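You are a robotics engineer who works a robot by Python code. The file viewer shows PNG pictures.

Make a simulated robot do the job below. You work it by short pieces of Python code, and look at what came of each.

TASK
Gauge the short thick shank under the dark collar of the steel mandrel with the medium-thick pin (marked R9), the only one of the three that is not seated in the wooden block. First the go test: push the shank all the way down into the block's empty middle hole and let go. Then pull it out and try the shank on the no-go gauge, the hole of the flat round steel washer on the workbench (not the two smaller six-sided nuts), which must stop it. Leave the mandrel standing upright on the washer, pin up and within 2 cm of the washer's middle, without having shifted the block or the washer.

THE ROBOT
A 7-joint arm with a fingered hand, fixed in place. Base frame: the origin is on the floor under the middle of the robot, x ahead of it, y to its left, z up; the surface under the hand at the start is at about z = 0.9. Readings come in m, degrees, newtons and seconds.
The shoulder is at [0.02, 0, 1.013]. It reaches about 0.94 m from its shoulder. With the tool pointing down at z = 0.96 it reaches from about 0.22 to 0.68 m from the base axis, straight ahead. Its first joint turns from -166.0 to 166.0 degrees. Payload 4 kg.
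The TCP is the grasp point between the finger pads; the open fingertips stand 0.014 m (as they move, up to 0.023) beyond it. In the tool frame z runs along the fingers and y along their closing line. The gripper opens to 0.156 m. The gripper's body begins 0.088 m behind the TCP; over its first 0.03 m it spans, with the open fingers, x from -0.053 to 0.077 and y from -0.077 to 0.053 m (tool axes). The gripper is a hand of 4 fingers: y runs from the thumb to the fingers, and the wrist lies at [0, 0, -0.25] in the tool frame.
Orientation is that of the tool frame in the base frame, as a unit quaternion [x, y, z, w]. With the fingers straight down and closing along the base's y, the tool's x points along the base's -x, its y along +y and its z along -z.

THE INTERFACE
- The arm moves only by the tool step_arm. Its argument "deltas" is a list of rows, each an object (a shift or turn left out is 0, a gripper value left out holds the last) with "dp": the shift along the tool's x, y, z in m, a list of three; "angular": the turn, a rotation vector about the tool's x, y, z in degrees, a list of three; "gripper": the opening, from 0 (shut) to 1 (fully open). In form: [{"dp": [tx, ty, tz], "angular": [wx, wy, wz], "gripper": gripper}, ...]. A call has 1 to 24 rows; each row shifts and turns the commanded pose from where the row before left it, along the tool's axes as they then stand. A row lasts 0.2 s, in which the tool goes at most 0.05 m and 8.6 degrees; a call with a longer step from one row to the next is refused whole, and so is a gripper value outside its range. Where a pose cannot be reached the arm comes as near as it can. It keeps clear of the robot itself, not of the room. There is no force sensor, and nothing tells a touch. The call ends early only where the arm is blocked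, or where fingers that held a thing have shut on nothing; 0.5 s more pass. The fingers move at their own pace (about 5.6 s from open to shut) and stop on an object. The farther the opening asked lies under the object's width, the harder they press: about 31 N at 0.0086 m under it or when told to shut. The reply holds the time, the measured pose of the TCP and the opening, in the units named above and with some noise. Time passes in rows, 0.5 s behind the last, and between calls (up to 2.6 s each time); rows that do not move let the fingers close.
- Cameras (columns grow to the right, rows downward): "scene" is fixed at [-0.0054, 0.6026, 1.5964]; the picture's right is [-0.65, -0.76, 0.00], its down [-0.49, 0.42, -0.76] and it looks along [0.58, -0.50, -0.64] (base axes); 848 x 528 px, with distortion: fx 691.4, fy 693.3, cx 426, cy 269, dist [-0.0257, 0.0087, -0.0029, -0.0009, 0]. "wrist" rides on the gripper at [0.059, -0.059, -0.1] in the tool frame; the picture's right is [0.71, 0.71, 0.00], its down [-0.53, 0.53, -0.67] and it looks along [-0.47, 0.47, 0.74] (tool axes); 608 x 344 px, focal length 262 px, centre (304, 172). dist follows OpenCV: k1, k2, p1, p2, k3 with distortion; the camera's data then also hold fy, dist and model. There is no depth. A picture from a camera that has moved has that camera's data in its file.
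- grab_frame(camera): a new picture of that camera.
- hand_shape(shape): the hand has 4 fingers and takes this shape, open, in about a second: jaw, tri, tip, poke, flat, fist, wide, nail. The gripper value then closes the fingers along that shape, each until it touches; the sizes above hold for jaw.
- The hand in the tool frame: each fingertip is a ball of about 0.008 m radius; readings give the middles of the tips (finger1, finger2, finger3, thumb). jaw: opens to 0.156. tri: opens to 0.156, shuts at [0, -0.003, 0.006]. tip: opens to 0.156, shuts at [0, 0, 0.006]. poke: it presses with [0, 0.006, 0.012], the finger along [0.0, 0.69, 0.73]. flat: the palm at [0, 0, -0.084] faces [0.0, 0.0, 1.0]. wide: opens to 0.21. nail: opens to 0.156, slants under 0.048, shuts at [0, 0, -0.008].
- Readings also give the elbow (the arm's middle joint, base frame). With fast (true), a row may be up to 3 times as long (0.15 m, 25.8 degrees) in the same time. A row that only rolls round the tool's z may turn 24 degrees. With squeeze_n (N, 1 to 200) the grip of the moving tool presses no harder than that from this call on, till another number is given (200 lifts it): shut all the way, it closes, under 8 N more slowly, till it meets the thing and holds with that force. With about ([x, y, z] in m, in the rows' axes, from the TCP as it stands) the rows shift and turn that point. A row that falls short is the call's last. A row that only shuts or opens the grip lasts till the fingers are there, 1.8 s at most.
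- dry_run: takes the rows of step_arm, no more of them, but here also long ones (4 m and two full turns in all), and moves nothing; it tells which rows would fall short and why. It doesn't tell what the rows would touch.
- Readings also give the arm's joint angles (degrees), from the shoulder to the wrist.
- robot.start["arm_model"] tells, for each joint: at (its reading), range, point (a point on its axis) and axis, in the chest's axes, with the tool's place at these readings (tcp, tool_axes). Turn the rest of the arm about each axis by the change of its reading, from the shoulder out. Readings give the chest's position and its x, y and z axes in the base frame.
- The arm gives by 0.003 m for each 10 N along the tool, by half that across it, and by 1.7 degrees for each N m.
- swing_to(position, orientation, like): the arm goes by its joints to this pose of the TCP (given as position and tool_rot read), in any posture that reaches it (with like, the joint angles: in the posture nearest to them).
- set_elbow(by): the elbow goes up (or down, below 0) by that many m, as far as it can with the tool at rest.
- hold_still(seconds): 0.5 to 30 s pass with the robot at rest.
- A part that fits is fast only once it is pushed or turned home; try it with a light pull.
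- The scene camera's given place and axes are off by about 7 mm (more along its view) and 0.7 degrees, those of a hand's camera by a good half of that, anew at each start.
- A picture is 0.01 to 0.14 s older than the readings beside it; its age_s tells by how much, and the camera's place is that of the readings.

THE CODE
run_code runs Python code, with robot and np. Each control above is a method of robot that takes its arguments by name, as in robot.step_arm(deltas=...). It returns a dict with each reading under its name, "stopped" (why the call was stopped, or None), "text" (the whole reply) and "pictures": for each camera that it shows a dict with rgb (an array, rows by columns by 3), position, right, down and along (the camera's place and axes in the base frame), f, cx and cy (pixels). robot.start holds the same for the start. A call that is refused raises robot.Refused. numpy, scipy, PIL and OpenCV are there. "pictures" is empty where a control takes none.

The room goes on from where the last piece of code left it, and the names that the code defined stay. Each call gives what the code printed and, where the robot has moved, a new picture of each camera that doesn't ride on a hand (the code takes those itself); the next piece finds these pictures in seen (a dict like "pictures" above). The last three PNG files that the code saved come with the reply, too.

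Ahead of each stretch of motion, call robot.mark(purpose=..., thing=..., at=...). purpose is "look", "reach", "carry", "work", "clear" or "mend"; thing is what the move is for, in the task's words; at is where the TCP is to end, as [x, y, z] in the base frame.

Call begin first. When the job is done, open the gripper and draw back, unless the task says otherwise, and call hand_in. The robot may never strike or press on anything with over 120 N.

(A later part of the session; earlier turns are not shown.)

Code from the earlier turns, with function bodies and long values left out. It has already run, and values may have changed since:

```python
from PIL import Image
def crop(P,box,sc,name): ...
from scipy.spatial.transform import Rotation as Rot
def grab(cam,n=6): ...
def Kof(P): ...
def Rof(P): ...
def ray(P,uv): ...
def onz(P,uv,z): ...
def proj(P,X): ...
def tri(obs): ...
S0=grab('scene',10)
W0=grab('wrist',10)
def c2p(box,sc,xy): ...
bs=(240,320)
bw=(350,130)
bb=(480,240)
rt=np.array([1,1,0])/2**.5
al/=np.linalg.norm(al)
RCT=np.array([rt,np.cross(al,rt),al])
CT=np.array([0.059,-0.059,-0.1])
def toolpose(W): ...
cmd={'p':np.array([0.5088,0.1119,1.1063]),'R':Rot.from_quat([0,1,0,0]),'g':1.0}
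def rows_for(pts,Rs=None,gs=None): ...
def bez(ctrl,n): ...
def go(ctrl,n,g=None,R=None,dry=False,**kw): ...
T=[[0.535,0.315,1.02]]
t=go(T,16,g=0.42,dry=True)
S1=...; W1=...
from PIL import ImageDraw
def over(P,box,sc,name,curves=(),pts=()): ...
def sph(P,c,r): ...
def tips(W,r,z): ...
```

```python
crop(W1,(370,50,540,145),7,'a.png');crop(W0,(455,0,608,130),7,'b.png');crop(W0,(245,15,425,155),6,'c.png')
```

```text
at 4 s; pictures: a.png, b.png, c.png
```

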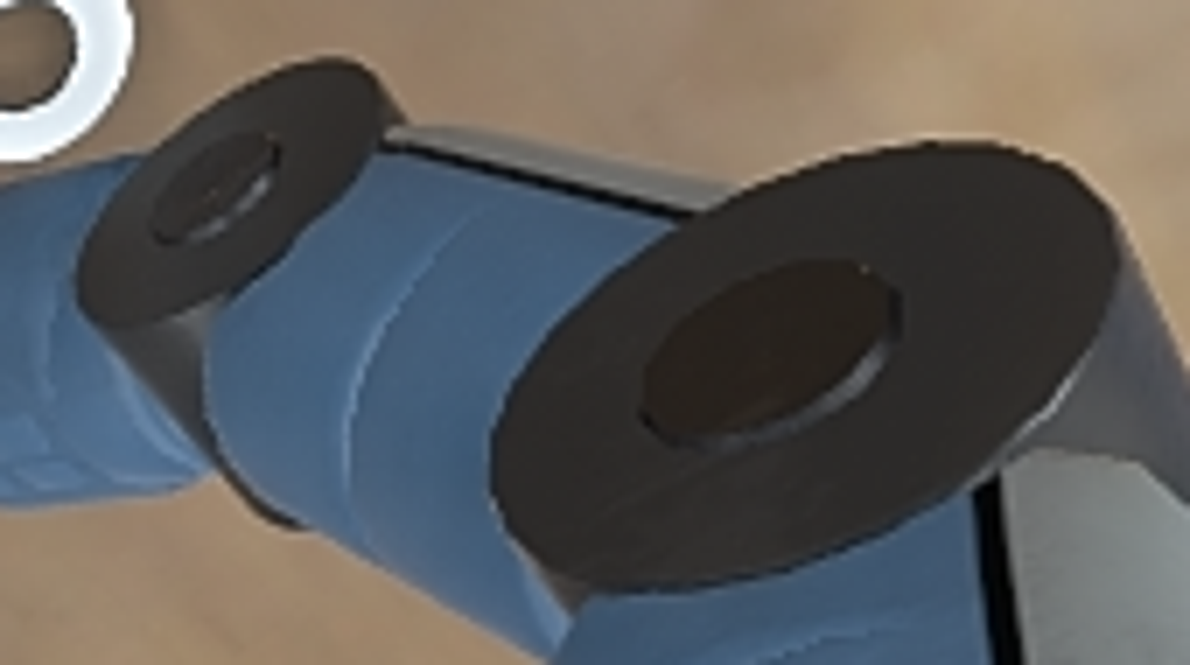

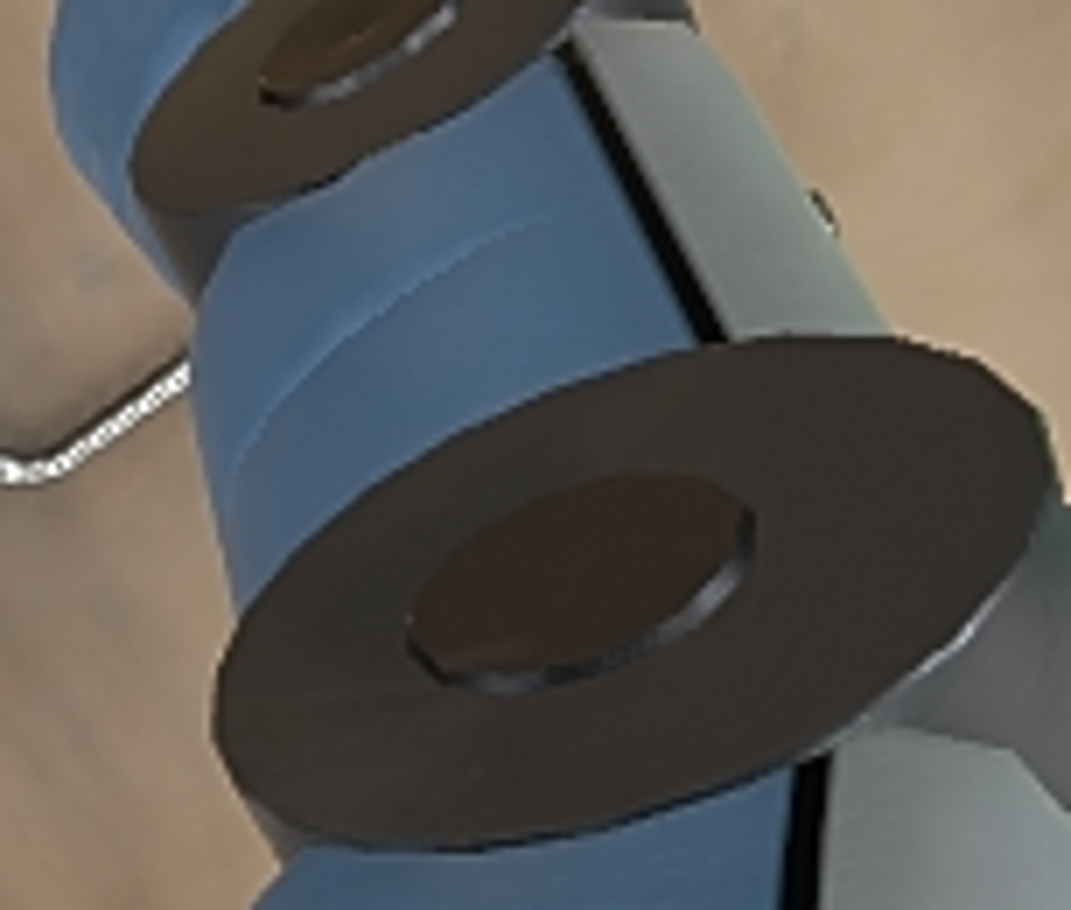

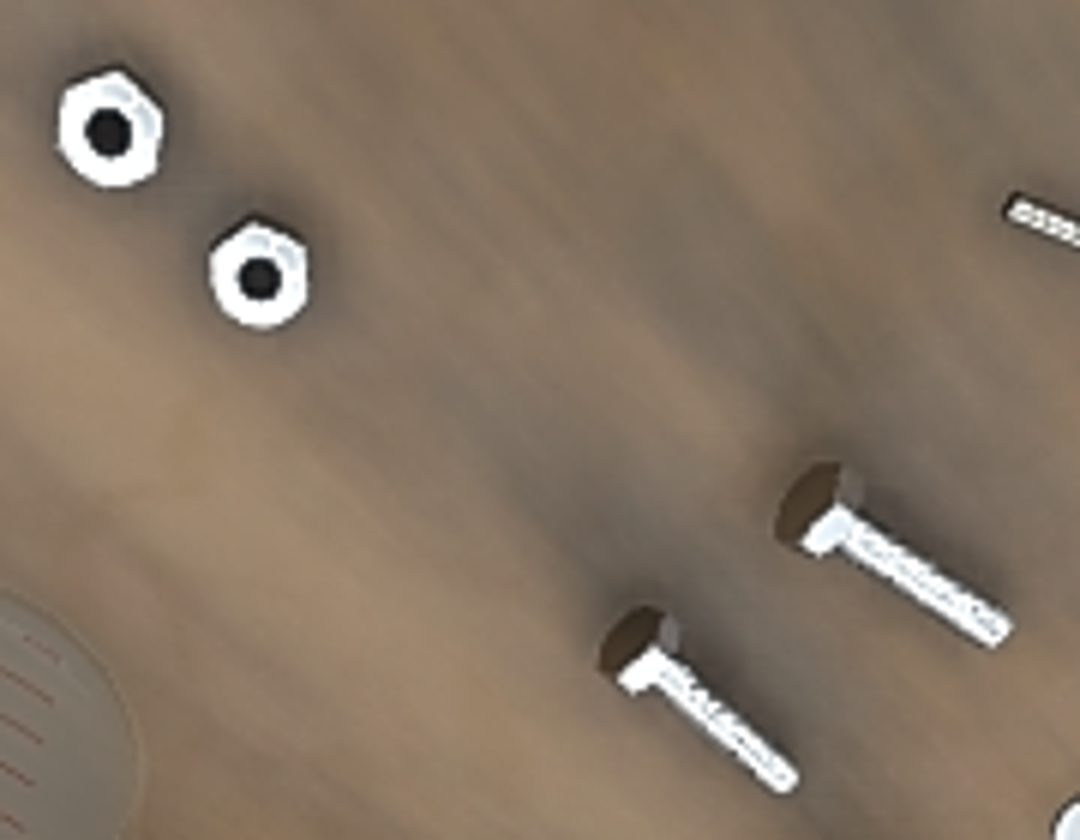

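```python
from scipy.optimize import least_squares
from scipy.ndimage import map_coordinates, gaussian_filter
def fproj(P,X):
    Xc=(np.atleast_2d(X)-P['position'])@P['R'].T; x=Xc[:,0]/Xc[:,2];y=Xc[:,1]/Xc[:,2]
    if 'dist' in P:
        k1,k2,p1,p2,k3=P['dist'];r2=x*x+y*y;k=1+k1*r2+k2*r2*r2
        x,y=x*k+2*p1*x*y+p2*(r2+2*x*x),y*k+p1*(r2+2*y*y)+2*p2*x*y
    return np.c_[P['f']*x+P['cx'],P.get('fy',P['f'])*y+P['cy']]
def cam(P,V):
    Q=dict(P);Q['cx']=P['cx']-.5;Q['cy']=P['cy']-.5
    if 'dist' in P:
        if 'R0' not in P:P['R0']=Rof(P)
        R=Rot.from_rotvec(V['sr']).as_matrix()@P['R0'];Q['position']=P['position']+V['st']
    else:
        if 'tp' not in P:P['tp']=toolpose(P)
        p,Rt=P['tp'];R=Rot.from_rotvec(V['wr']).as_matrix()@RCT@Rt.T;Q['position']=p+Rt@(CT+V['wt']);Q['tp']=P['tp']
    Q['R']=R;Q['right'],Q['down'],Q['along']=R;return Q
TT=np.linspace(0,2*np.pi,181)[:,None]
def circ(c,r,n=(0,0,1),t=TT):
    n=np.array(n,float);n/=np.linalg.norm(n);a=np.cross([0,1,0],n) if abs(n[1])<.9 else np.cross(n,[0,0,1]);a/=np.linalg.norm(a);b=np.cross(n,a)
    return np.array(c)+r*(a*np.cos(t)+b*np.sin(t))
def cdist(C,U):
    M=(C[1:]+C[:-1])/2;D=C[1:]-C[:-1];D=D/np.linalg.norm(D,axis=1)[:,None]
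    i=((U[:,None]-M[None])**2).sum(2).argmin(1);E=U-M[i];return E[:,0]*D[i,1]-E[:,1]*D[i,0]
def disc(f,key,j):
    def F(V,Q):
        r,z=V[key];w,rad=V['d'+j];p,R=Q['tp']
        c,n={1:([r,-w,z],[0,1,0]),2:([w,r,z],[1,0,0]),3:([-r,-w,z],[0,1,0])}[f]
        return p+circ(c,rad,n)@R.T
    return F
def cp(o,sc,l): return np.array([c2p(o,sc,x) for x in l])
V={'wr':np.zeros(3),'wt':np.zeros(3),'sr':np.zeros(3),'st':np.zeros(3),'dd':[.01,.009],'dm':[.011,.011],'W1d':[.05,-.008],'W1m':[.065,-.04],'W0d':[.085,-.014],'W0m':[.075,-.045],
 'washer':[.4868,.3441,.9065],'pt':[.57,.3477,.9668],'label':[.5447,.3322,.9314],'n1':[.537,.114,.912],'n2':[.537,.08,.912],'corner':[.8,.58,.9],'bowlc':[.7,.33,.905],'wire':[.42,.22,.905],'b1':[.53,.27,.91],'b2':[.47,.27,.91]}
V={k:np.array(v,float) for k,v in V.items()}
PIC={'W0':W0,'W1':W1,'S0':S0,'S1':S1}
o4=(170,40);o5=(150,190)
RIM=[['W1',disc(1,'W1d','d'),cp((370,50),7,[(78,280),(100,215),(150,152),(240,88),(330,57),(380,90),(378,145),(300,230),(230,293),(120,330)])],
['W1',disc(1,'W1m','m'),cp((370,50),7,[(490,450),(520,360),(600,275),(700,210),(830,157),(970,142),(1080,180),(1120,260),(1080,360),(1000,455),(880,535),(700,590),(560,575),(505,520)])],
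['W0',disc(1,'W0m','m'),cp((455,0),7,[(213,720),(240,615),(340,505),(470,425),(690,348),(800,333),(970,358),(1048,440),(1030,550),(870,710),(700,803),(480,853),(310,840),(235,790)])],
['W0',disc(1,'W0d','d'),cp((455,0),7,[(130,165),(160,95),(245,5),(160,212),(240,215),(330,180),(470,108),(560,35)])],
['W1',disc(2,'W1d','d'),cp(o4,4,[(838,660),(850,652),(880,675),(905,720),(912,750),(900,763),(870,740),(845,695)])],
['W1',disc(3,'W1d','d'),cp(o4,4,[(260,662),(248,656),(220,678),(197,720),(192,750),(203,763),(235,738),(257,695)])],
['W1',disc(2,'W1m','m'),cp(o4,4,[(957,915),(970,900),(1005,925),(1038,990),(1047,1040),(1035,1058),(995,1025),(962,960)])],
['W1',disc(3,'W1m','m'),cp(o4,4,[(153,915),(140,900),(105,925),(72,985),(61,1040),(73,1059),(112,1025),(145,960)])],
['W0',disc(3,'W0m','m'),cp(o5,4,[(172,365),(182,385),(165,450),(130,505),(100,526),(88,505),(105,440),(140,385)])],
['W0',disc(2,'W0m','m'),cp(o5,4,[(1097,364),(1087,385),(1103,450),(1140,507),(1170,528),(1182,507),(1165,440),(1130,385)])],
['W0',disc(3,'W0d','d'),cp(o5,4,[(208,181),(213,192),(198,240),(170,277),(150,288),(144,275),(158,230),(185,194)])],
['W0',disc(2,'W0d','d'),cp(o5,4,[(1056,180),(1051,192),(1066,240),(1094,277),(1114,288),(1120,275),(1106,230),(1079,194)])]]
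PTS=[('S0','washer',c2p(bs,8,(635,717))),('W0','washer',c2p(bw,10,(795,229))),('W1','washer',c2p((345,30),12,(341,334))),
('S0','pt',c2p(bs,8,(272,174))),('W0','pt',c2p(bw,10,(410,831))),('W1','pt',c2p((260,85),10,(421,828))),
('S0','label',c2p(bs,8,(476,365))),('W0','label',c2p(bw,10,(443,510))),('W1','label',c2p((260,85),10,(507,261))),
('S0','n1',c2p((330,270),7,(732,232))),('S0','n2',c2p((330,270),7,(856,157))),('W0','n1',c2p((245,15),6,(260,278))),('W0','n2',c2p((245,15),6,(109,132))),
('W0','corner',c2p(o5,4,(877,390))),('W1','corner',c2p(o4,4,(622,1019))),('W0','bowlc',c2p(o5,4,(686,116))),('W1','bowlc',c2p(o4,4,(196,603))),('S1','bowlc',c2p((240,260),7,(18,378))),
('W0','b1',c2p((245,15),6,(790,786))),('S0','b1',c2p((330,270),7,(97,628))),('W0','b2',c2p((245,15),6,(1003,636))),('S0','b2',c2p((330,270),7,(274,792)))]
PRI=[lambda V:V['wr']/np.radians(.4),lambda V:V['wt']/.004,lambda V:V['sr']/np.radians(.7),lambda V:V['st']/.007]
def solve(V,keys,RIM,PTS,PRI,sig=.4,pr=True):
    sz=[len(V[k]) for k in keys];ix=np.r_[0,np.cumsum(sz)]
    def un(x):
        U=dict(V);U.update({k:x[ix[i]:ix[i+1]] for i,k in enumerate(keys)});return U
    names={r[0] for r in RIM}|{p[0] for p in PTS}
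    def res(x,parts=False):
        U=un(x);C={n:cam(PIC[n],U) for n in names}
        o=[cdist(fproj(C[n],F(U,C[n])),uv)/sig*min(1,(10/len(uv))**.5) for n,F,uv in RIM]
        o+=[(fproj(C[n],U[k] if isinstance(k,str) else k(U,C[n]))[0]-uv)/sig for n,k,uv in PTS]
        o+=[np.atleast_1d(f(U)) for f in PRI]
        return o if parts else np.concatenate(o)
    s=least_squares(res,np.concatenate([V[k] for k in keys]),x_scale=1e-3,loss='soft_l1',max_nfev=100)
    sd=np.sqrt(np.abs(np.diag(np.linalg.pinv(s.jac.T@s.jac))));U=un(s.x)
    if pr:
        for i,k in enumerate(keys):print(k,U[k],'+-',sd[ix[i]:ix[i+1]])
        print('rms',[round(float(np.sqrt(np.mean(o**2)))*sig,2) for o in res(s.x,True)])
    return U
V=solve(V,['dd','dm','W1d','W1m','W0d','W0m'],RIM,[],[],pr=False)
V=solve(V,list(V),RIM,PTS,PRI)
for n,fn in(('W0','a.png'),('W1','b.png')):
    Q=cam(PIC[n],V);over(Q,(140,0,608,344),3,fn,[fproj(Q,F(V,Q)) for m,F,uv in RIM if m==n])
```

```text
wr [-0.0002  0.0077 -0.0041] +- [0.0012 0.0014 0.0008]
wt [-0.001   0.      0.0013] +- [0.0027 0.0027 0.004 ]
sr [ 0.0039 -0.0045 -0.0009] +- [0.0059 0.0057 0.0057]
st [-0.0034 -0.0001  0.0042] +- [0.0045 0.0057 0.0059]
dd [0.0084 0.0085] +- [0.0004 0.0004]
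dm [0.0092 0.0093] +- [0.0004 0.0004]
W1d [ 0.0554 -0.0071] +- [0.0026 0.0058]
W1m [ 0.0661 -0.0415] +- [0.0031 0.0048]
W0d [ 0.0874 -0.0127] +- [0.004  0.0056]
W0m [ 0.0752 -0.0467] +- [0.0035 0.0047]
washer [0.4899 0.3446 0.9047] +- [0.0027 0.0028 0.0041]
pt [0.5745 0.3494 0.9637] +- [0.0027 0.0028 0.0041]
label [0.5483 0.333  0.9288] +- [0.0027 0.0028 0.0041]
n1 [0.5357 0.1112 0.912 ] +- [0.0029 0.0029 0.0045]
n2 [0.5357 0.0764 0.9123] +- [0.003  0.0028 0.0047]
corner [0.8123 0.6431 0.9022] +- [0.0056 0.0068 0.0053]
bowlc [0.6943 0.3358 0.9157] +- [0.0032 0.0029 0.0044]
wire [0.3611 0.3778 0.8684] +- [0. 0. 0.]
b1 [0.5342 0.2751 0.9107] +- [0.0028 0.0029 0.0042]
b2 [0.4793 0.2744 0.9112] +- [0.0027 0.0029 0.0041]
rms [0.46, 0.46, 0.34, 0.28, 0.35, 0.5, 0.62, 0.36, 0.58, 0.67, 0.48, 0.49, 0.17, 0.03, 0.11, 0.03, 0.07, 0.04, 0.08, 0.04, 0.03, 0.12, 0.09, 0.08, 0.05, 0.04, 0.03, 0.25, 0.2, 0.11, 0.29, 0.25, 0.14, 0.15, 0.29, 0.09, 0.11, 0.18]
at 4 s; pictures: a.png, b.png
```

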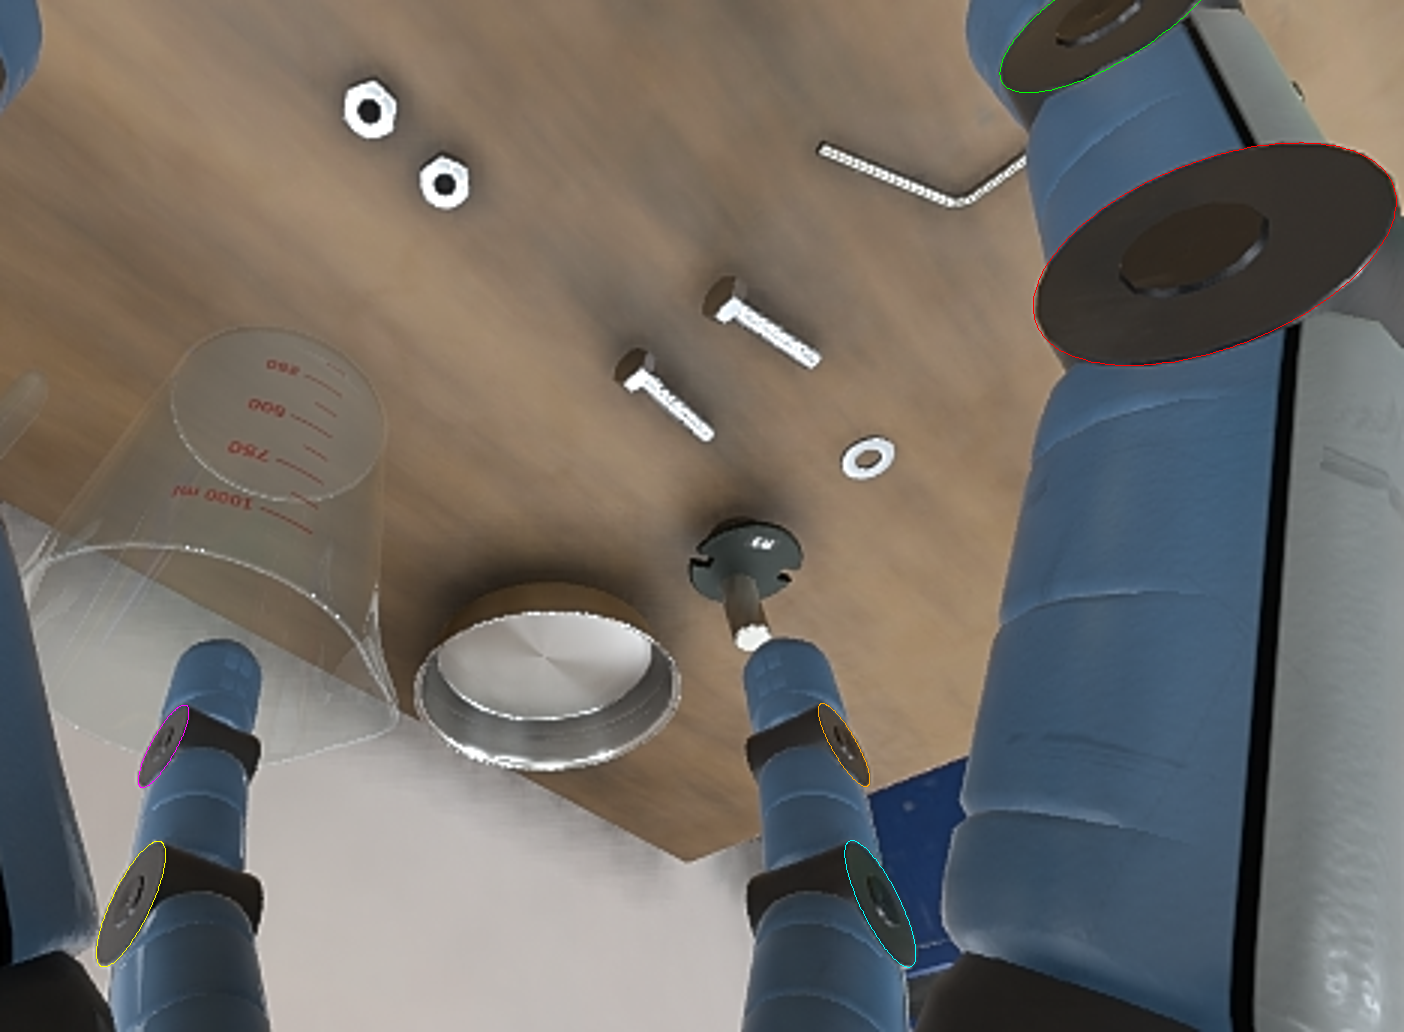

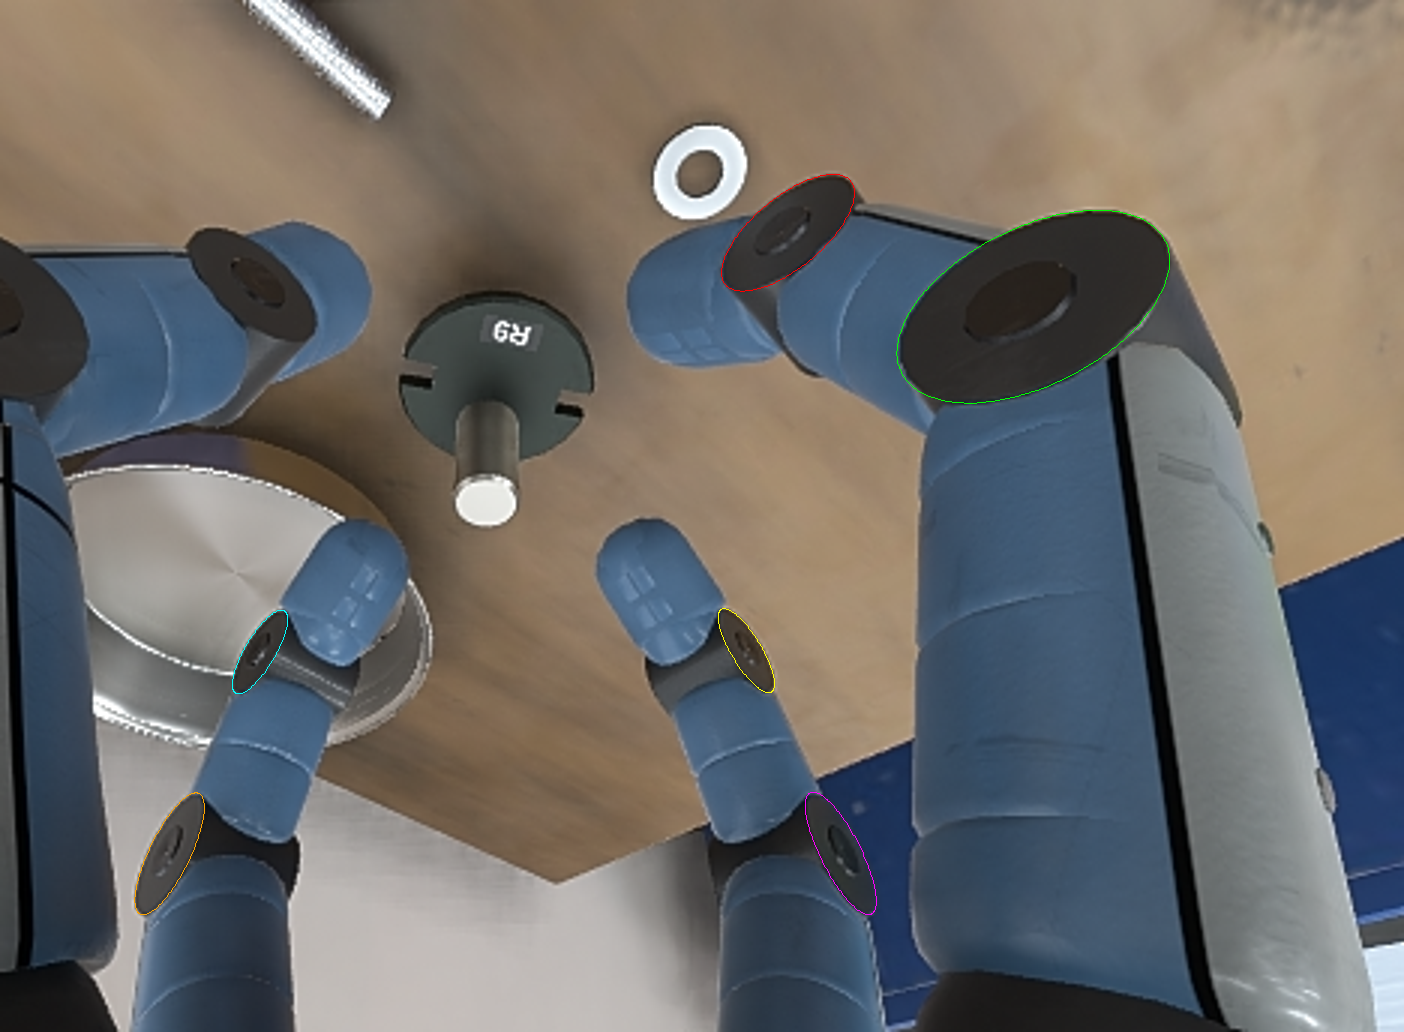

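```python
def dpt(f,key,j):
    def F(V,Q):
        r,z=V[key];w=V['d'+j][0];p,R=PIC[key[:2]]['tp']
        return p+R@np.array({1:[r,w,z],2:[w,r,z]}[f])
    return F
PTS+=[('S1',dpt(2,'W1m','m'),c2p((240,260),7,(182,383))),('S1',dpt(2,'W1d','d'),c2p((240,260),7,(264,497))),('S1',dpt(1,'W1m','m'),c2p((240,260),7,(652,405))),('S1',dpt(1,'W1d','d'),c2p((240,260),7,(638,512))),
('S0',dpt(2,'W0m','m'),c2p((370,100),5,(222,453))),('S0',dpt(2,'W0d','d'),c2p((370,100),5,(184,585))),('S0',dpt(1,'W0m','m'),c2p((370,100),5,(606,470))),('S0',dpt(1,'W0d','d'),c2p((370,100),5,(637,605)))]
V.pop('wire')
V['col']=np.array([.563,.343,.9288,.028]);V['hole']=np.array([.38,0,.935,.017]);V['pinr']=np.array([.009]);V['wrad']=np.array([.012,.006])
colF=lambda V,Q:circ(V['col'][:3],V['col'][3])
RIM+=[['W1',colF,cp((260,85),10,[(160,325),(220,232),(320,176),(460,153),(600,180),(710,262),(768,390),(700,595),(620,655),(545,684),(300,672),(220,617),(165,545),(135,460)])],
['W0',colF,cp(bw,10,[(240,535),(310,478),(410,452),(510,470),(565,520),(575,570),(500,668),(445,695),(300,703),(240,685),(207,630)])],
['S0',colF,cp(bs,8,[(200,365),(222,305),(212,410),(255,457),(340,477),(420,467),(500,415),(543,335),(525,270),(480,238),(390,223)])],
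['W1',lambda V,Q:circ([*V['pt'][:2],V['col'][2]],V['pinr'][0]),cp((260,85),10,[(322,560),(345,512),(390,487),(430,482),(480,495),(515,530),(530,570)])],
['W1',lambda V,Q:circ(V['washer'],V['wrad'][0]),cp((345,30),12,[(155,370),(200,240),(280,163),(370,141),(480,185),(528,290),(490,420),(400,500),(310,520),(200,475)])],
['W1',lambda V,Q:circ(V['washer'],V['wrad'][1]),cp((345,30),12,[(245,350),(285,265),(355,237),(415,265),(435,320),(400,400),(325,433),(265,405)])],
['S0',lambda V,Q:circ(V['hole'][:3],V['hole'][3]),cp(bb,6,[(487,438),(505,408),(550,393),(600,405),(630,432),(638,455),(620,486),(575,499),(525,487),(497,465)])]]
PRI+=[lambda V:(V['hole'][2]-V['washer'][2]-.028)/.003]
V=solve(V,list(V),RIM,PTS,PRI)
Q=cam(W1,V);over(Q,(170,40,450,320),4,'a.png',[sph(Q,c,.008) for c in tips(W1,.0372,.0052)]+[fproj(Q,colF(V,Q))])
Q=cam(W0,V);c=V['col'];over(Q,(350,150,430,230),12,'b.png',[fproj(Q,colF(V,Q)),fproj(Q,circ([c[0],c[1],c[2]-.006],c[3])),fproj(Q,circ([c[0],c[1],V['washer'][2]-.002],.016))])
```

```text
wr [ 0.0007  0.0087 -0.0044] +- [0.001  0.0012 0.0007]
wt [-0.0044  0.0037  0.001 ] +- [0.0002 0.0002 0.0037]
sr [ 0.0038  0.0018 -0.0037] +- [0.0036 0.0031 0.0013]
st [-0.003  -0.0013  0.0032] +- [0.0018 0.003  0.0041]
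dd [0.0079 0.008 ] +- [0.0001 0.0001]
dm [0.0086 0.0087] +- [0.0001 0.    ]
W1d [ 0.052 -0.013] +- [0.0002 0.0037]
W1m [ 0.0621 -0.0454] +- [0.0002 0.0037]
W0d [ 0.0821 -0.0184] +- [0.0003 0.0037]
W0m [ 0.0706 -0.0502] +- [0.0003 0.0037]
washer [0.4937 0.3483 0.9051] +- [0.0003 0.0003 0.0039]
pt [0.5787 0.3534 0.9636] +- [0.0005 0.0004 0.0038]
label [0.552  0.3366 0.9292] +- [0.0005 0.0004 0.0039]
n1 [0.5397 0.1151 0.9116] +- [0.0007 0.0005 0.0041]
n2 [0.5397 0.0801 0.9117] +- [0.0007 0.0005 0.0042]
corner [0.8172 0.6476 0.9024] +- [0.0049 0.0062 0.0051]
bowlc [0.6986 0.3395 0.9158] +- [0.0012 0.0006 0.004 ]
b1 [0.5381 0.2788 0.9109] +- [0.0007 0.0007 0.0039]
b2 [0.4832 0.2781 0.9114] +- [0.0005 0.0006 0.0039]
col [0.568  0.3464 0.9277 0.0274] +- [0.0004 0.0003 0.0038 0.0001]
hole [0.3796 0.0002 0.9331 0.0172] +- [0.0019 0.0029 0.0049 0.0002]
pinr [0.009] +- [0.0003]
wrad [0.012  0.0062] +- [0.0001 0.0001]
rms [0.46, 0.46, 0.33, 0.27, 0.35, 0.5, 0.6, 0.36, 0.58, 0.66, 0.49, 0.49, 0.28, 0.3, 0.25, 0.21, 0.15, 0.11, 0.1, 0.09, 0.13, 0.22, 0.44, 0.16, 0.21, 0.09, 0.09, 0.1, 0.21, 0.24, 0.14, 0.13, 0.02, 0.02, 0.2, 0.24, 0.14, 0.32, 0.26, 0.2, 0.2, 0.03, 0.25, 0.28, 0.31, 0.16, 0.11, 0.2, 0.17, 0.32, 0.34, 0.11, 0.15, 0.0]
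at 4 s; pictures: a.png, b.png
```

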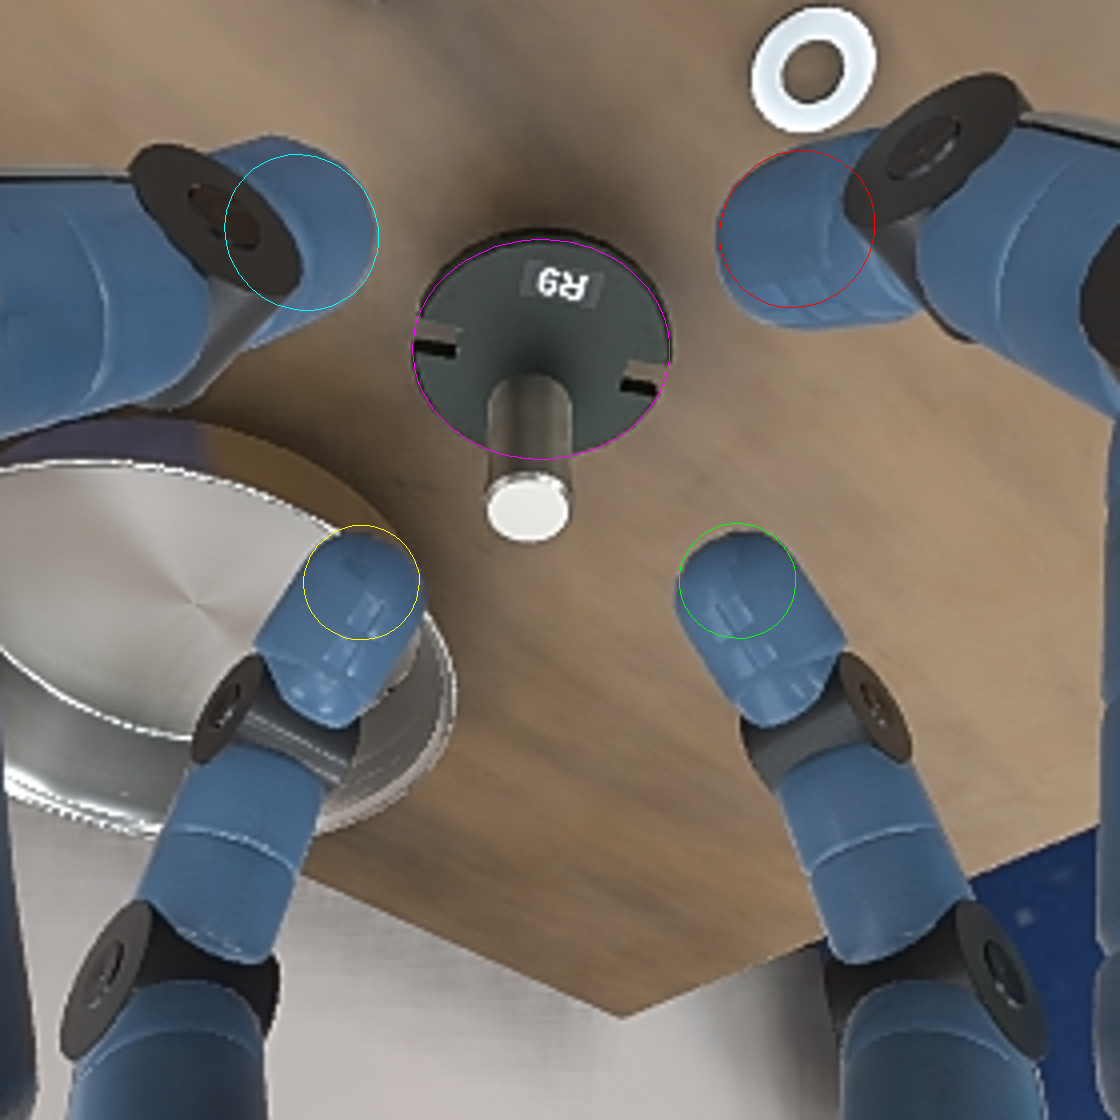

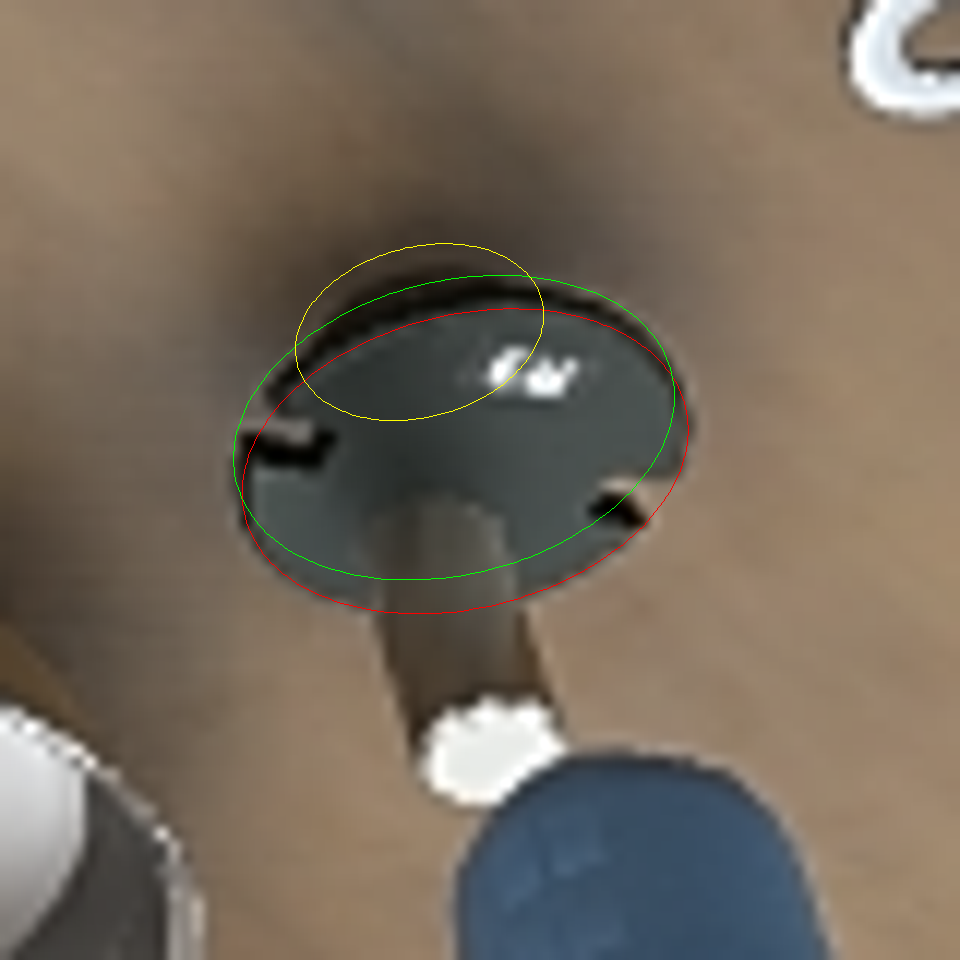

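```python
PRI+=[lambda V:(V['washer'][2]-.9025)/.0007]
V['bowl']=np.array([.6986,.3395,.94,.075])
bowlF=lambda V,Q:circ(V['bowl'][:3],V['bowl'][3])
RIM+=[['W1',bowlF,cp(o4,4,[(5,463),(100,460),(200,473),(280,498),(335,530),(425,610),(452,660),(457,700),(440,760),(390,805),(320,835),(150,835)])],
['W0',bowlF,cp(o5,4,[(513,160),(540,105),(600,70),(700,54),(790,68),(850,110),(868,155),(845,210),(780,252),(680,270),(590,252),(530,208)])],
['S0',bowlF,np.array([(182,306),(293,291),(240,264),(236,338.5)])]]
V['c12']=np.array([.38,.08,.94]);V['c6']=np.array([.38,-.08,.94])
RIM+=[['S0',lambda V,Q:circ(V['c12'],V['col'][3]),cp(bb,6,[(220,572),(238,532),(235,620),(290,660),(355,672),(420,657),(462,618),(470,585),(448,540),(385,503)])],
['S0',lambda V,Q:circ(V['c6'],V['col'][3]),cp(bb,6,[(653,268),(675,228),(715,210),(800,213),(860,250),(886,295),(860,338),(790,357),(725,345),(672,310)])]]
PRI+=[lambda V:(V['c12'][2]-V['hole'][2]-.009)/.003,lambda V:(V['c6'][2]-V['c12'][2])/.0002]
V=solve(V,list(V),RIM,PTS,PRI)
Q=cam(S0,V);over(Q,(170,250,340,420),6,'a.png',[fproj(Q,bowlF(V,Q)),fproj(Q,colF(V,Q))])
for z in(.975,.98,.985,.99):print(z,go([[V['pt'][0],V['pt'][1],z]],4,dry=True)[:120])
```

```text
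wr [ 0.0006  0.0089 -0.0043] +- [0.0009 0.0012 0.0007]
wt [-0.0044  0.0037  0.0035] +- [0.0002 0.0002 0.0011]
sr [ 0.0027  0.0019 -0.0038] +- [0.0029 0.0028 0.0013]
st [-0.0036 -0.001   0.0002] +- [0.0016 0.0026 0.0022]
dd [0.0079 0.008 ] +- [0.0001 0.0001]
dm [0.0086 0.0087] +- [0.0001 0.    ]
W1d [ 0.052  -0.0105] +- [0.0002 0.001 ]
W1m [ 0.0621 -0.0429] +- [0.0002 0.001 ]
W0d [ 0.0821 -0.0159] +- [0.0003 0.001 ]
W0m [ 0.0706 -0.0477] +- [0.0003 0.001 ]
washer [0.4937 0.3483 0.9026] +- [0.0003 0.0003 0.0007]
pt [0.5787 0.3534 0.9611] +- [0.0004 0.0004 0.0011]
label [0.552  0.3365 0.9267] +- [0.0005 0.0004 0.0011]
n1 [0.5397 0.115  0.9094] +- [0.0007 0.0005 0.0015]
n2 [0.5397 0.0801 0.9095] +- [0.0007 0.0005 0.0016]
corner [0.8174 0.6477 0.8997] +- [0.0049 0.0062 0.0035]
bowlc [0.6987 0.3395 0.9133] +- [0.0011 0.0006 0.0013]
b1 [0.5381 0.2788 0.9085] +- [0.0007 0.0006 0.0012]
b2 [0.4832 0.278  0.909 ] +- [0.0005 0.0005 0.0011]
col [0.568  0.3464 0.9253 0.0274] +- [0.0004 0.0003 0.001  0.0001]
hole [ 0.381  -0.0018  0.9286  0.0173] +- [0.0022 0.0031 0.0035 0.0002]
pinr [0.009] +- [0.0003]
wrad [0.012  0.0062] +- [0.0001 0.0001]
bowl [0.6998 0.3398 0.9424 0.0756] +- [0.0008 0.0005 0.0011 0.0003]
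c12 [0.3808 0.0741 0.9356] +- [0.0024 0.0031 0.004 ]
c6 [ 0.3812 -0.0767  0.9356] +- [0.0025 0.004  0.004 ]
rms [0.46, 0.46, 0.33, 0.27, 0.34, 0.51, 0.6, 0.36, 0.58, 0.65, 0.5, 0.48, 0.26, 0.32, 0.26, 0.21, 0.16, 0.1, 0.1, 0.36, 0.43, 0.82, 0.28, 0.21, 0.13, 0.14, 0.22, 0.42, 0.14, 0.21, 0.12, 0.1, 0.11, 0.25, 0.28, 0.16, 0.15, 0.03, 0.02, 0.19, 0.27, 0.21, 0.29, 0.24, 0.18, 0.18, 0.03, 0.25, 0.26, 0.31, 0.18, 0.12, 0.18, 0.18, 0.33, 0.39, 0.1, 0.12, 0.26, 0.04, 0.26, 0.01]
0.975 every row is in reach
fingertips at the last pose, as now bent (base frame): [[0.542, 0.354, 0.97], [0.579, 0.391, 0.97]
0.98 every row is in reach
fingertips at the last pose, as now bent (base frame): [[0.542, 0.354, 0.975], [0.579, 0.391, 0.97
0.985 would fall short: row 4 (row 4: the arm is stretched; short by 0.005 m and 0.0 degrees; no clear posture reaches the las
0.99 would fall short: row 4 (row 4: the arm is stretched; short by 0.007 m and 0.0 degrees; no clear posture reaches the las
at 4 s; pictures: scene, a.png
```

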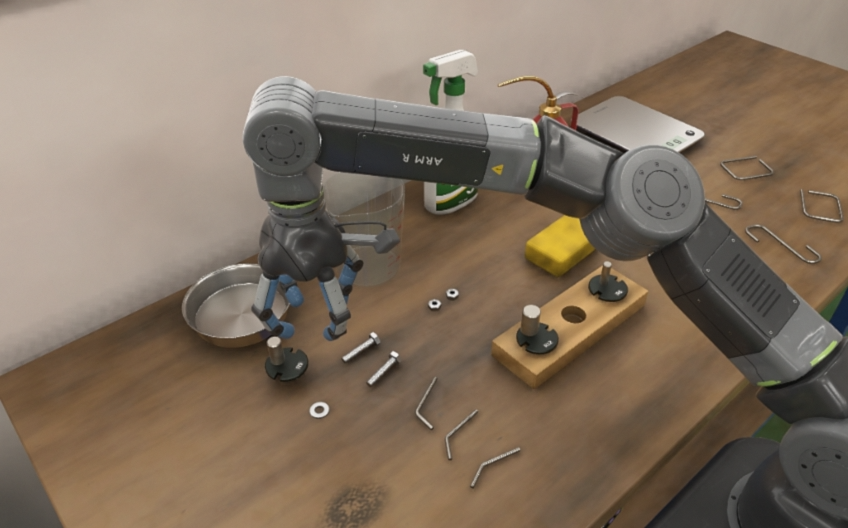

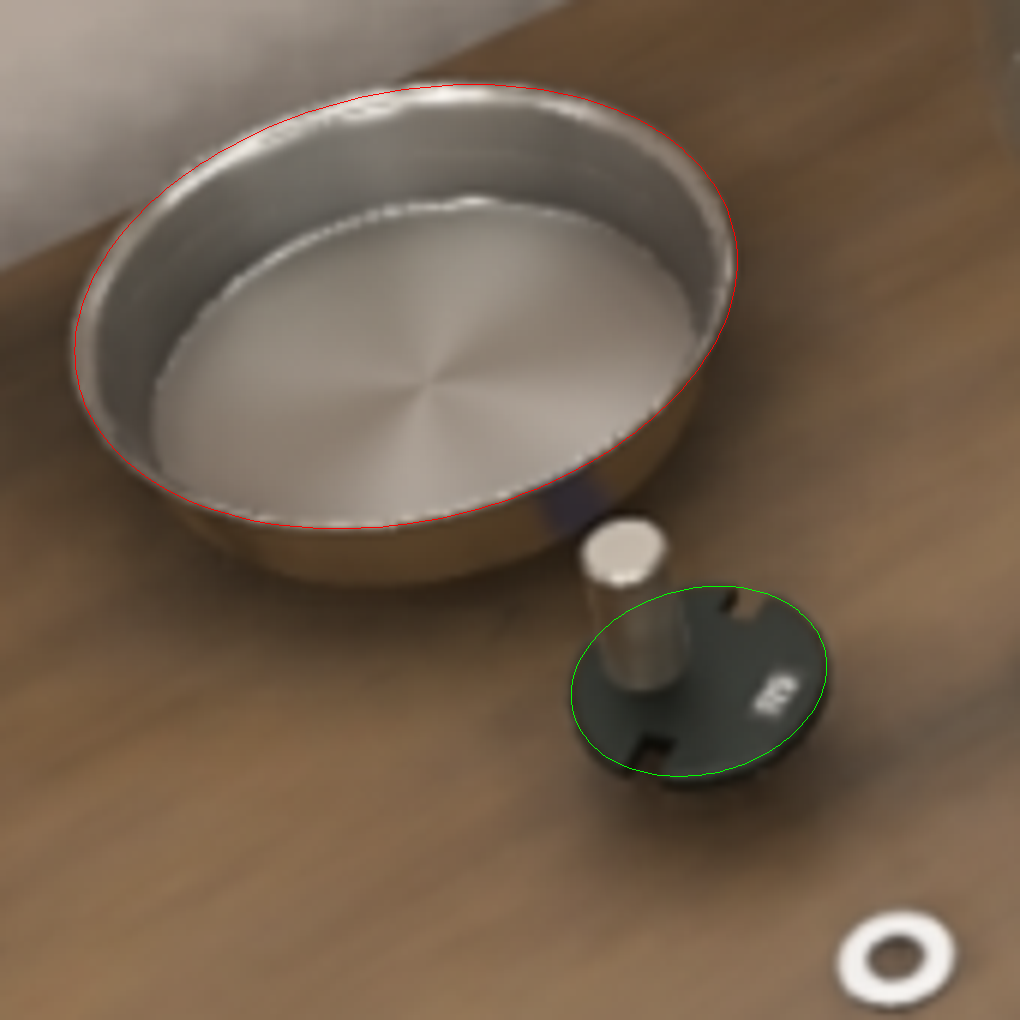

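```python
RY=Rot.from_euler('z',45,degrees=True)*Rot.from_quat([0,1,0,0])
px,py=V['pt'][:2]
ctrl=[[px-.004,py-.003,1.012],[px,py,.995],[px,py,.98],[px,py,.948]]
n=20
pts,s=bez([cmd['p']]+ctrl,n)
u=np.clip(np.arange(1,n+1)/13,0,1);e=(1-np.cos(np.pi*u))/2
Rs=[Rot.from_euler('z',45*x,degrees=True)*Rot.from_quat([0,1,0,0]) for x in e];gs=.42+(.27-.42)*u
rows,p,Rn=rows_for(pts,Rs,gs)
print(np.c_[np.hypot(pts[:,0]-px,pts[:,1]-py),pts[:,2],e*45])
t=robot.dry_run(deltas=rows)['text'];print(t)
if t.startswith('every'):
    robot.mark(purpose='reach',thing='R9 mandrel',at=[float(px),float(py),.948])
    r=robot.step_arm(deltas=rows);cmd.update(p=p,R=Rn,g=.27);print(r['text'])
    W2=grab('wrist',8);S2=grab('scene',8);print(toolpose(W2));PIC.update(W2=W2,S2=S2)
    Q=cam(W2,V);over(Q,(120,0,500,344),3,'a.png',[fproj(Q,colF(V,Q)),fproj(Q,circ(V['pt'],.008)),fproj(Q,circ([px,py,V['col'][2]],.009))])
    crop(S2,(200,270,360,420),6,'b.png')
```

```text
[[ 0.0575  1.0199  0.6538]
 [ 0.0555  1.0196  2.5772]
 [ 0.0523  1.019   5.6585]
 [ 0.0479  1.0182  9.7185]
 [ 0.0426  1.017  14.5214]
 [ 0.0363  1.0154 19.7879]
 [ 0.0294  1.0132 25.2121]
 [ 0.0222  1.0101 30.4786]
 [ 0.0152  1.0059 35.2815]
 [ 0.0089  1.0002 39.3415]
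 [ 0.0044  0.9931 42.4228]
 [ 0.0018  0.9853 44.3462]
 [ 0.0007  0.9775 45.    ]
 [ 0.0002  0.9703 45.    ]
 [ 0.0001  0.9638 45.    ]
 [ 0.      0.9583 45.    ]
 [ 0.      0.9539 45.    ]
 [ 0.      0.9506 45.    ]
 [ 0.      0.9487 45.    ]
 [ 0.      0.948  45.    ]]
would fall short: row 12 (row 12: the arm is stretched; short by 0.009 m and 2.0 degrees; another posture of the arm reaches the last pose)
fingertips at the last pose, as now bent (base frame): [[0.553, 0.327, 0.943], [0.553, 0.38, 0.944], [0.606, 0.38, 0.944], [0.606, 0.327, 0.943]]
at 4 s; pictures: scene
```

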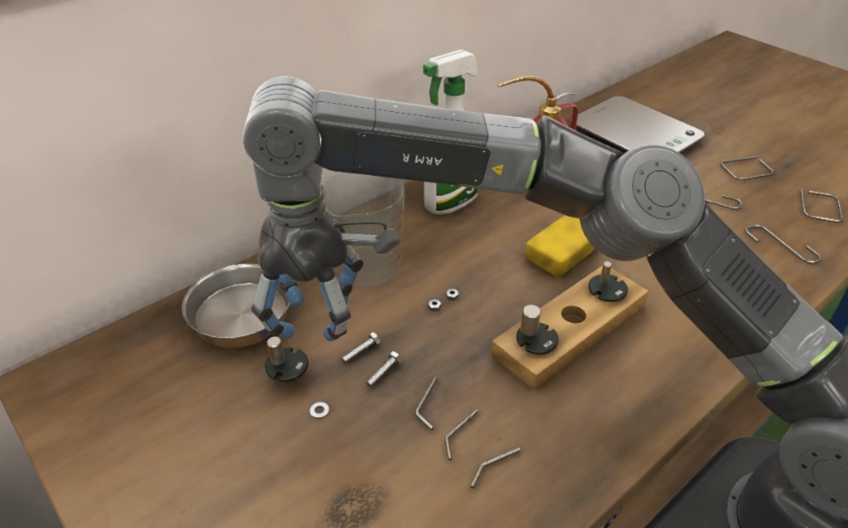

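```python
lean=np.interp(np.arange(1,n+1),[0,3,6,9,11,13,15,17,20],[0,.3,1.6,2.9,3,2.3,1.3,.5,0])
ax=np.array([np.sin(np.radians(32)),-np.cos(np.radians(32)),0])
Rs2=[Rot.from_rotvec(ax*l,degrees=True)*R for l,R in zip(lean,Rs)]
print([round(float(np.linalg.norm(q+R.apply([0,0,-.25])-[.02,0,1.013])),4) for q,R in zip(pts,Rs2)])
rows,p,Rn=rows_for(pts,Rs2,gs)
t=robot.dry_run(deltas=rows)['text'];print(t)
if t.startswith('every'):
    robot.mark(purpose='reach',thing='R9 mandrel',at=[float(px),float(py),.948])
    r=robot.step_arm(deltas=rows);cmd.update(p=p,R=Rn,g=.27);print(r['text'])
    W2=grab('wrist',8);S2=grab('scene',8);print(toolpose(W2));PIC.update(W2=W2,S2=S2)
    Q=cam(W2,V);over(Q,(120,0,500,344),3,'a.png',[fproj(Q,colF(V,Q)),fproj(Q,circ(V['pt'],.008)),fproj(Q,circ([px,py,V['col'][2]],.009))])
    crop(S2,(200,270,360,420),6,'b.png')
```

```text
[0.6563, 0.6575, 0.6598, 0.6617, 0.6644, 0.6677, 0.6714, 0.6751, 0.6783, 0.6818, 0.6834, 0.6846, 0.6847, 0.685, 0.6854, 0.6855, 0.6859, 0.6858, 0.6859, 0.6864]
every row is in reach
fingertips at the last pose, as now bent (base frame): [[0.553, 0.327, 0.943], [0.553, 0.38, 0.943], [0.606, 0.38, 0.943], [0.606, 0.327, 0.942]]
time: 8.2
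position: [0.5796, 0.3548, 0.9486]
tool_rot: [-0.383, 0.924, -0.001, 0.003]
width: 0.0407
shape: jaw
fingertips: [[0.0289, 0.0005, 0.0075], [-0.0006, 0.0285, 0.007], [-0.0285, 0.0007, 0.0062], [-0.0001, -0.0291, 0.006]]
joint angles: [-16.8, 68.6, 71.7, 29.9, 116.1, -99.5, 90.5]
elbow: [0.306, 0.1223, 1.122]
joints allow a turn about the tool's z of: [80.0, -260.0]
chest position: [-0.0004, -0.0004, 1.0138]
chest axes: [[1.0, 0.0, 0.0], [0.0, 1.0, 0.0], [0.0, 0.0, 1.0]]
(array([0.5792, 0.3544, 0.9491]), array([[-0.7065, -0.7077,  0.0051],
       [-0.7077,  0.7065,  0.0019],
       [-0.0049, -0.0023, -1.    ]]))
at 8 s; pictures: scene, a.png, b.png
```

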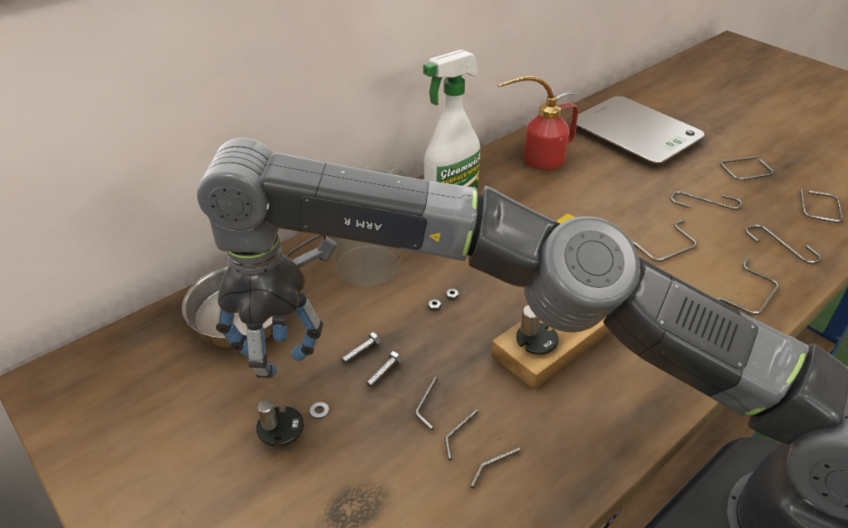

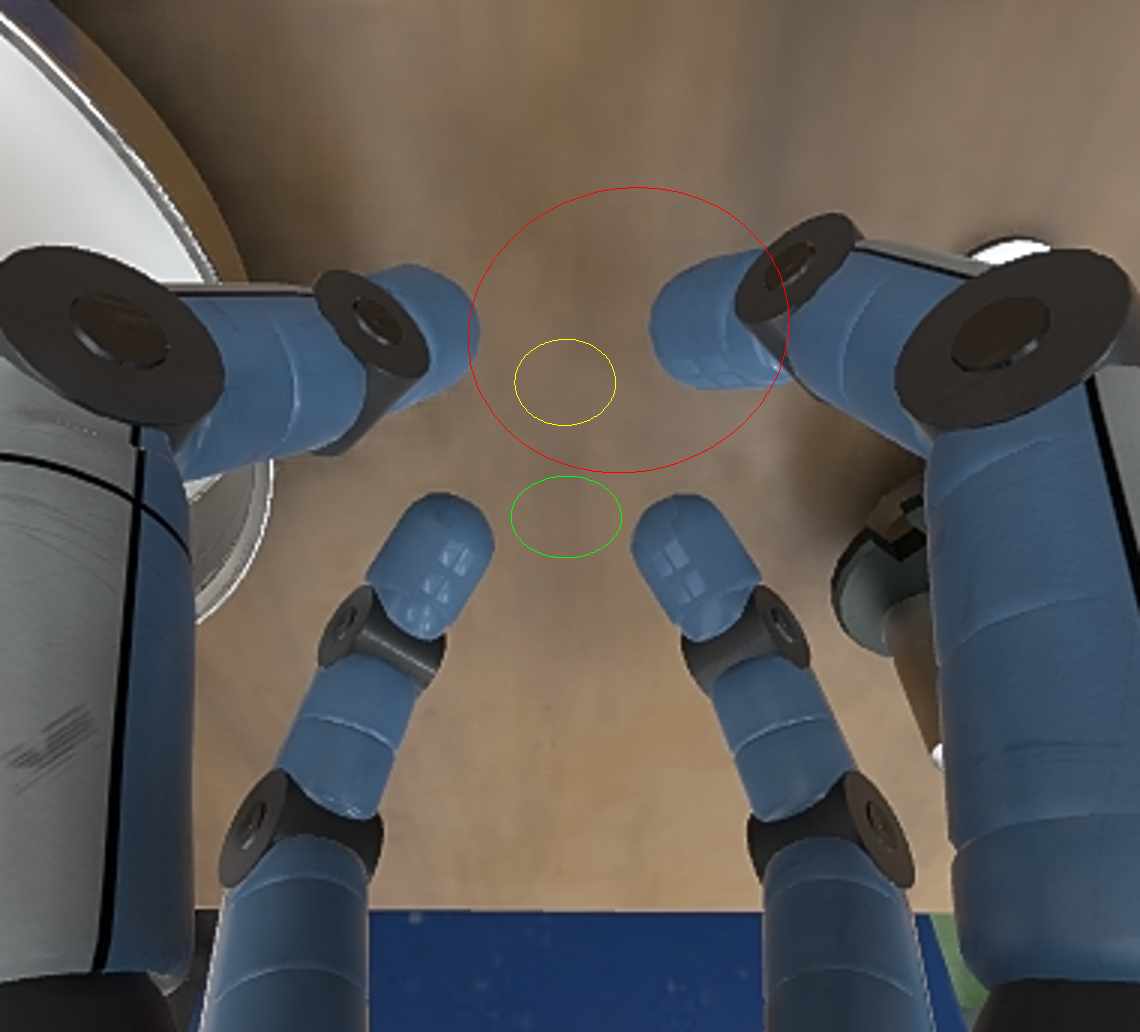

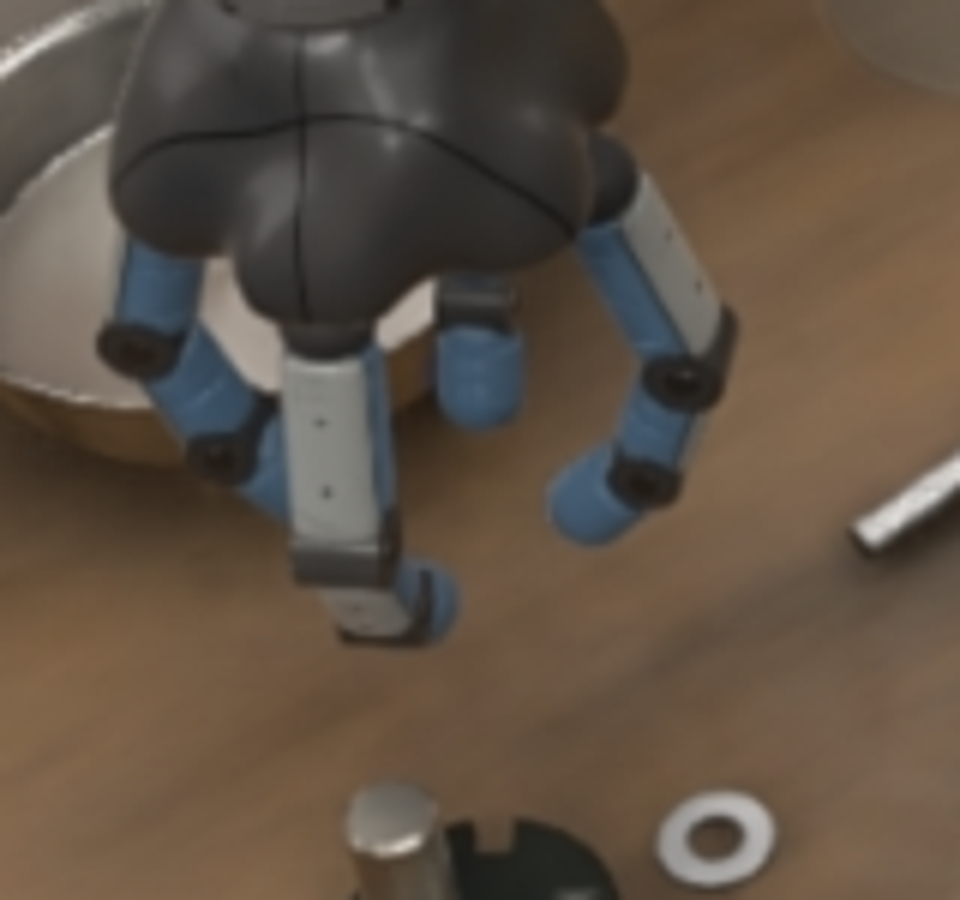

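```python
W3=grab('wrist',8);S3=grab('scene',8);print(toolpose(W3));PIC.update(W3=W3,S3=S3)
Q=cam(S3,V)
over(Q,(235,380,345,460),10,'a.png',[fproj(Q,circ(V['washer'],.012))])
Q=cam(W3,V);over(Q,(0,0,608,344),2,'b.png',[fproj(Q,circ(V['washer'],.012)),fproj(Q,bowlF(V,Q))])
crop(W3,(385,145,445,265),9,'c.png')
print(np.abs(S3['avg']-S2['avg'])[395:450,250:310].max())
```

```text
(array([0.5792, 0.3544, 0.9491]), array([[-0.7065, -0.7077,  0.0051],
       [-0.7077,  0.7065,  0.0019],
       [-0.0049, -0.0023, -1.    ]]))
1.875
at 8 s; pictures: a.png, b.png, c.png
```

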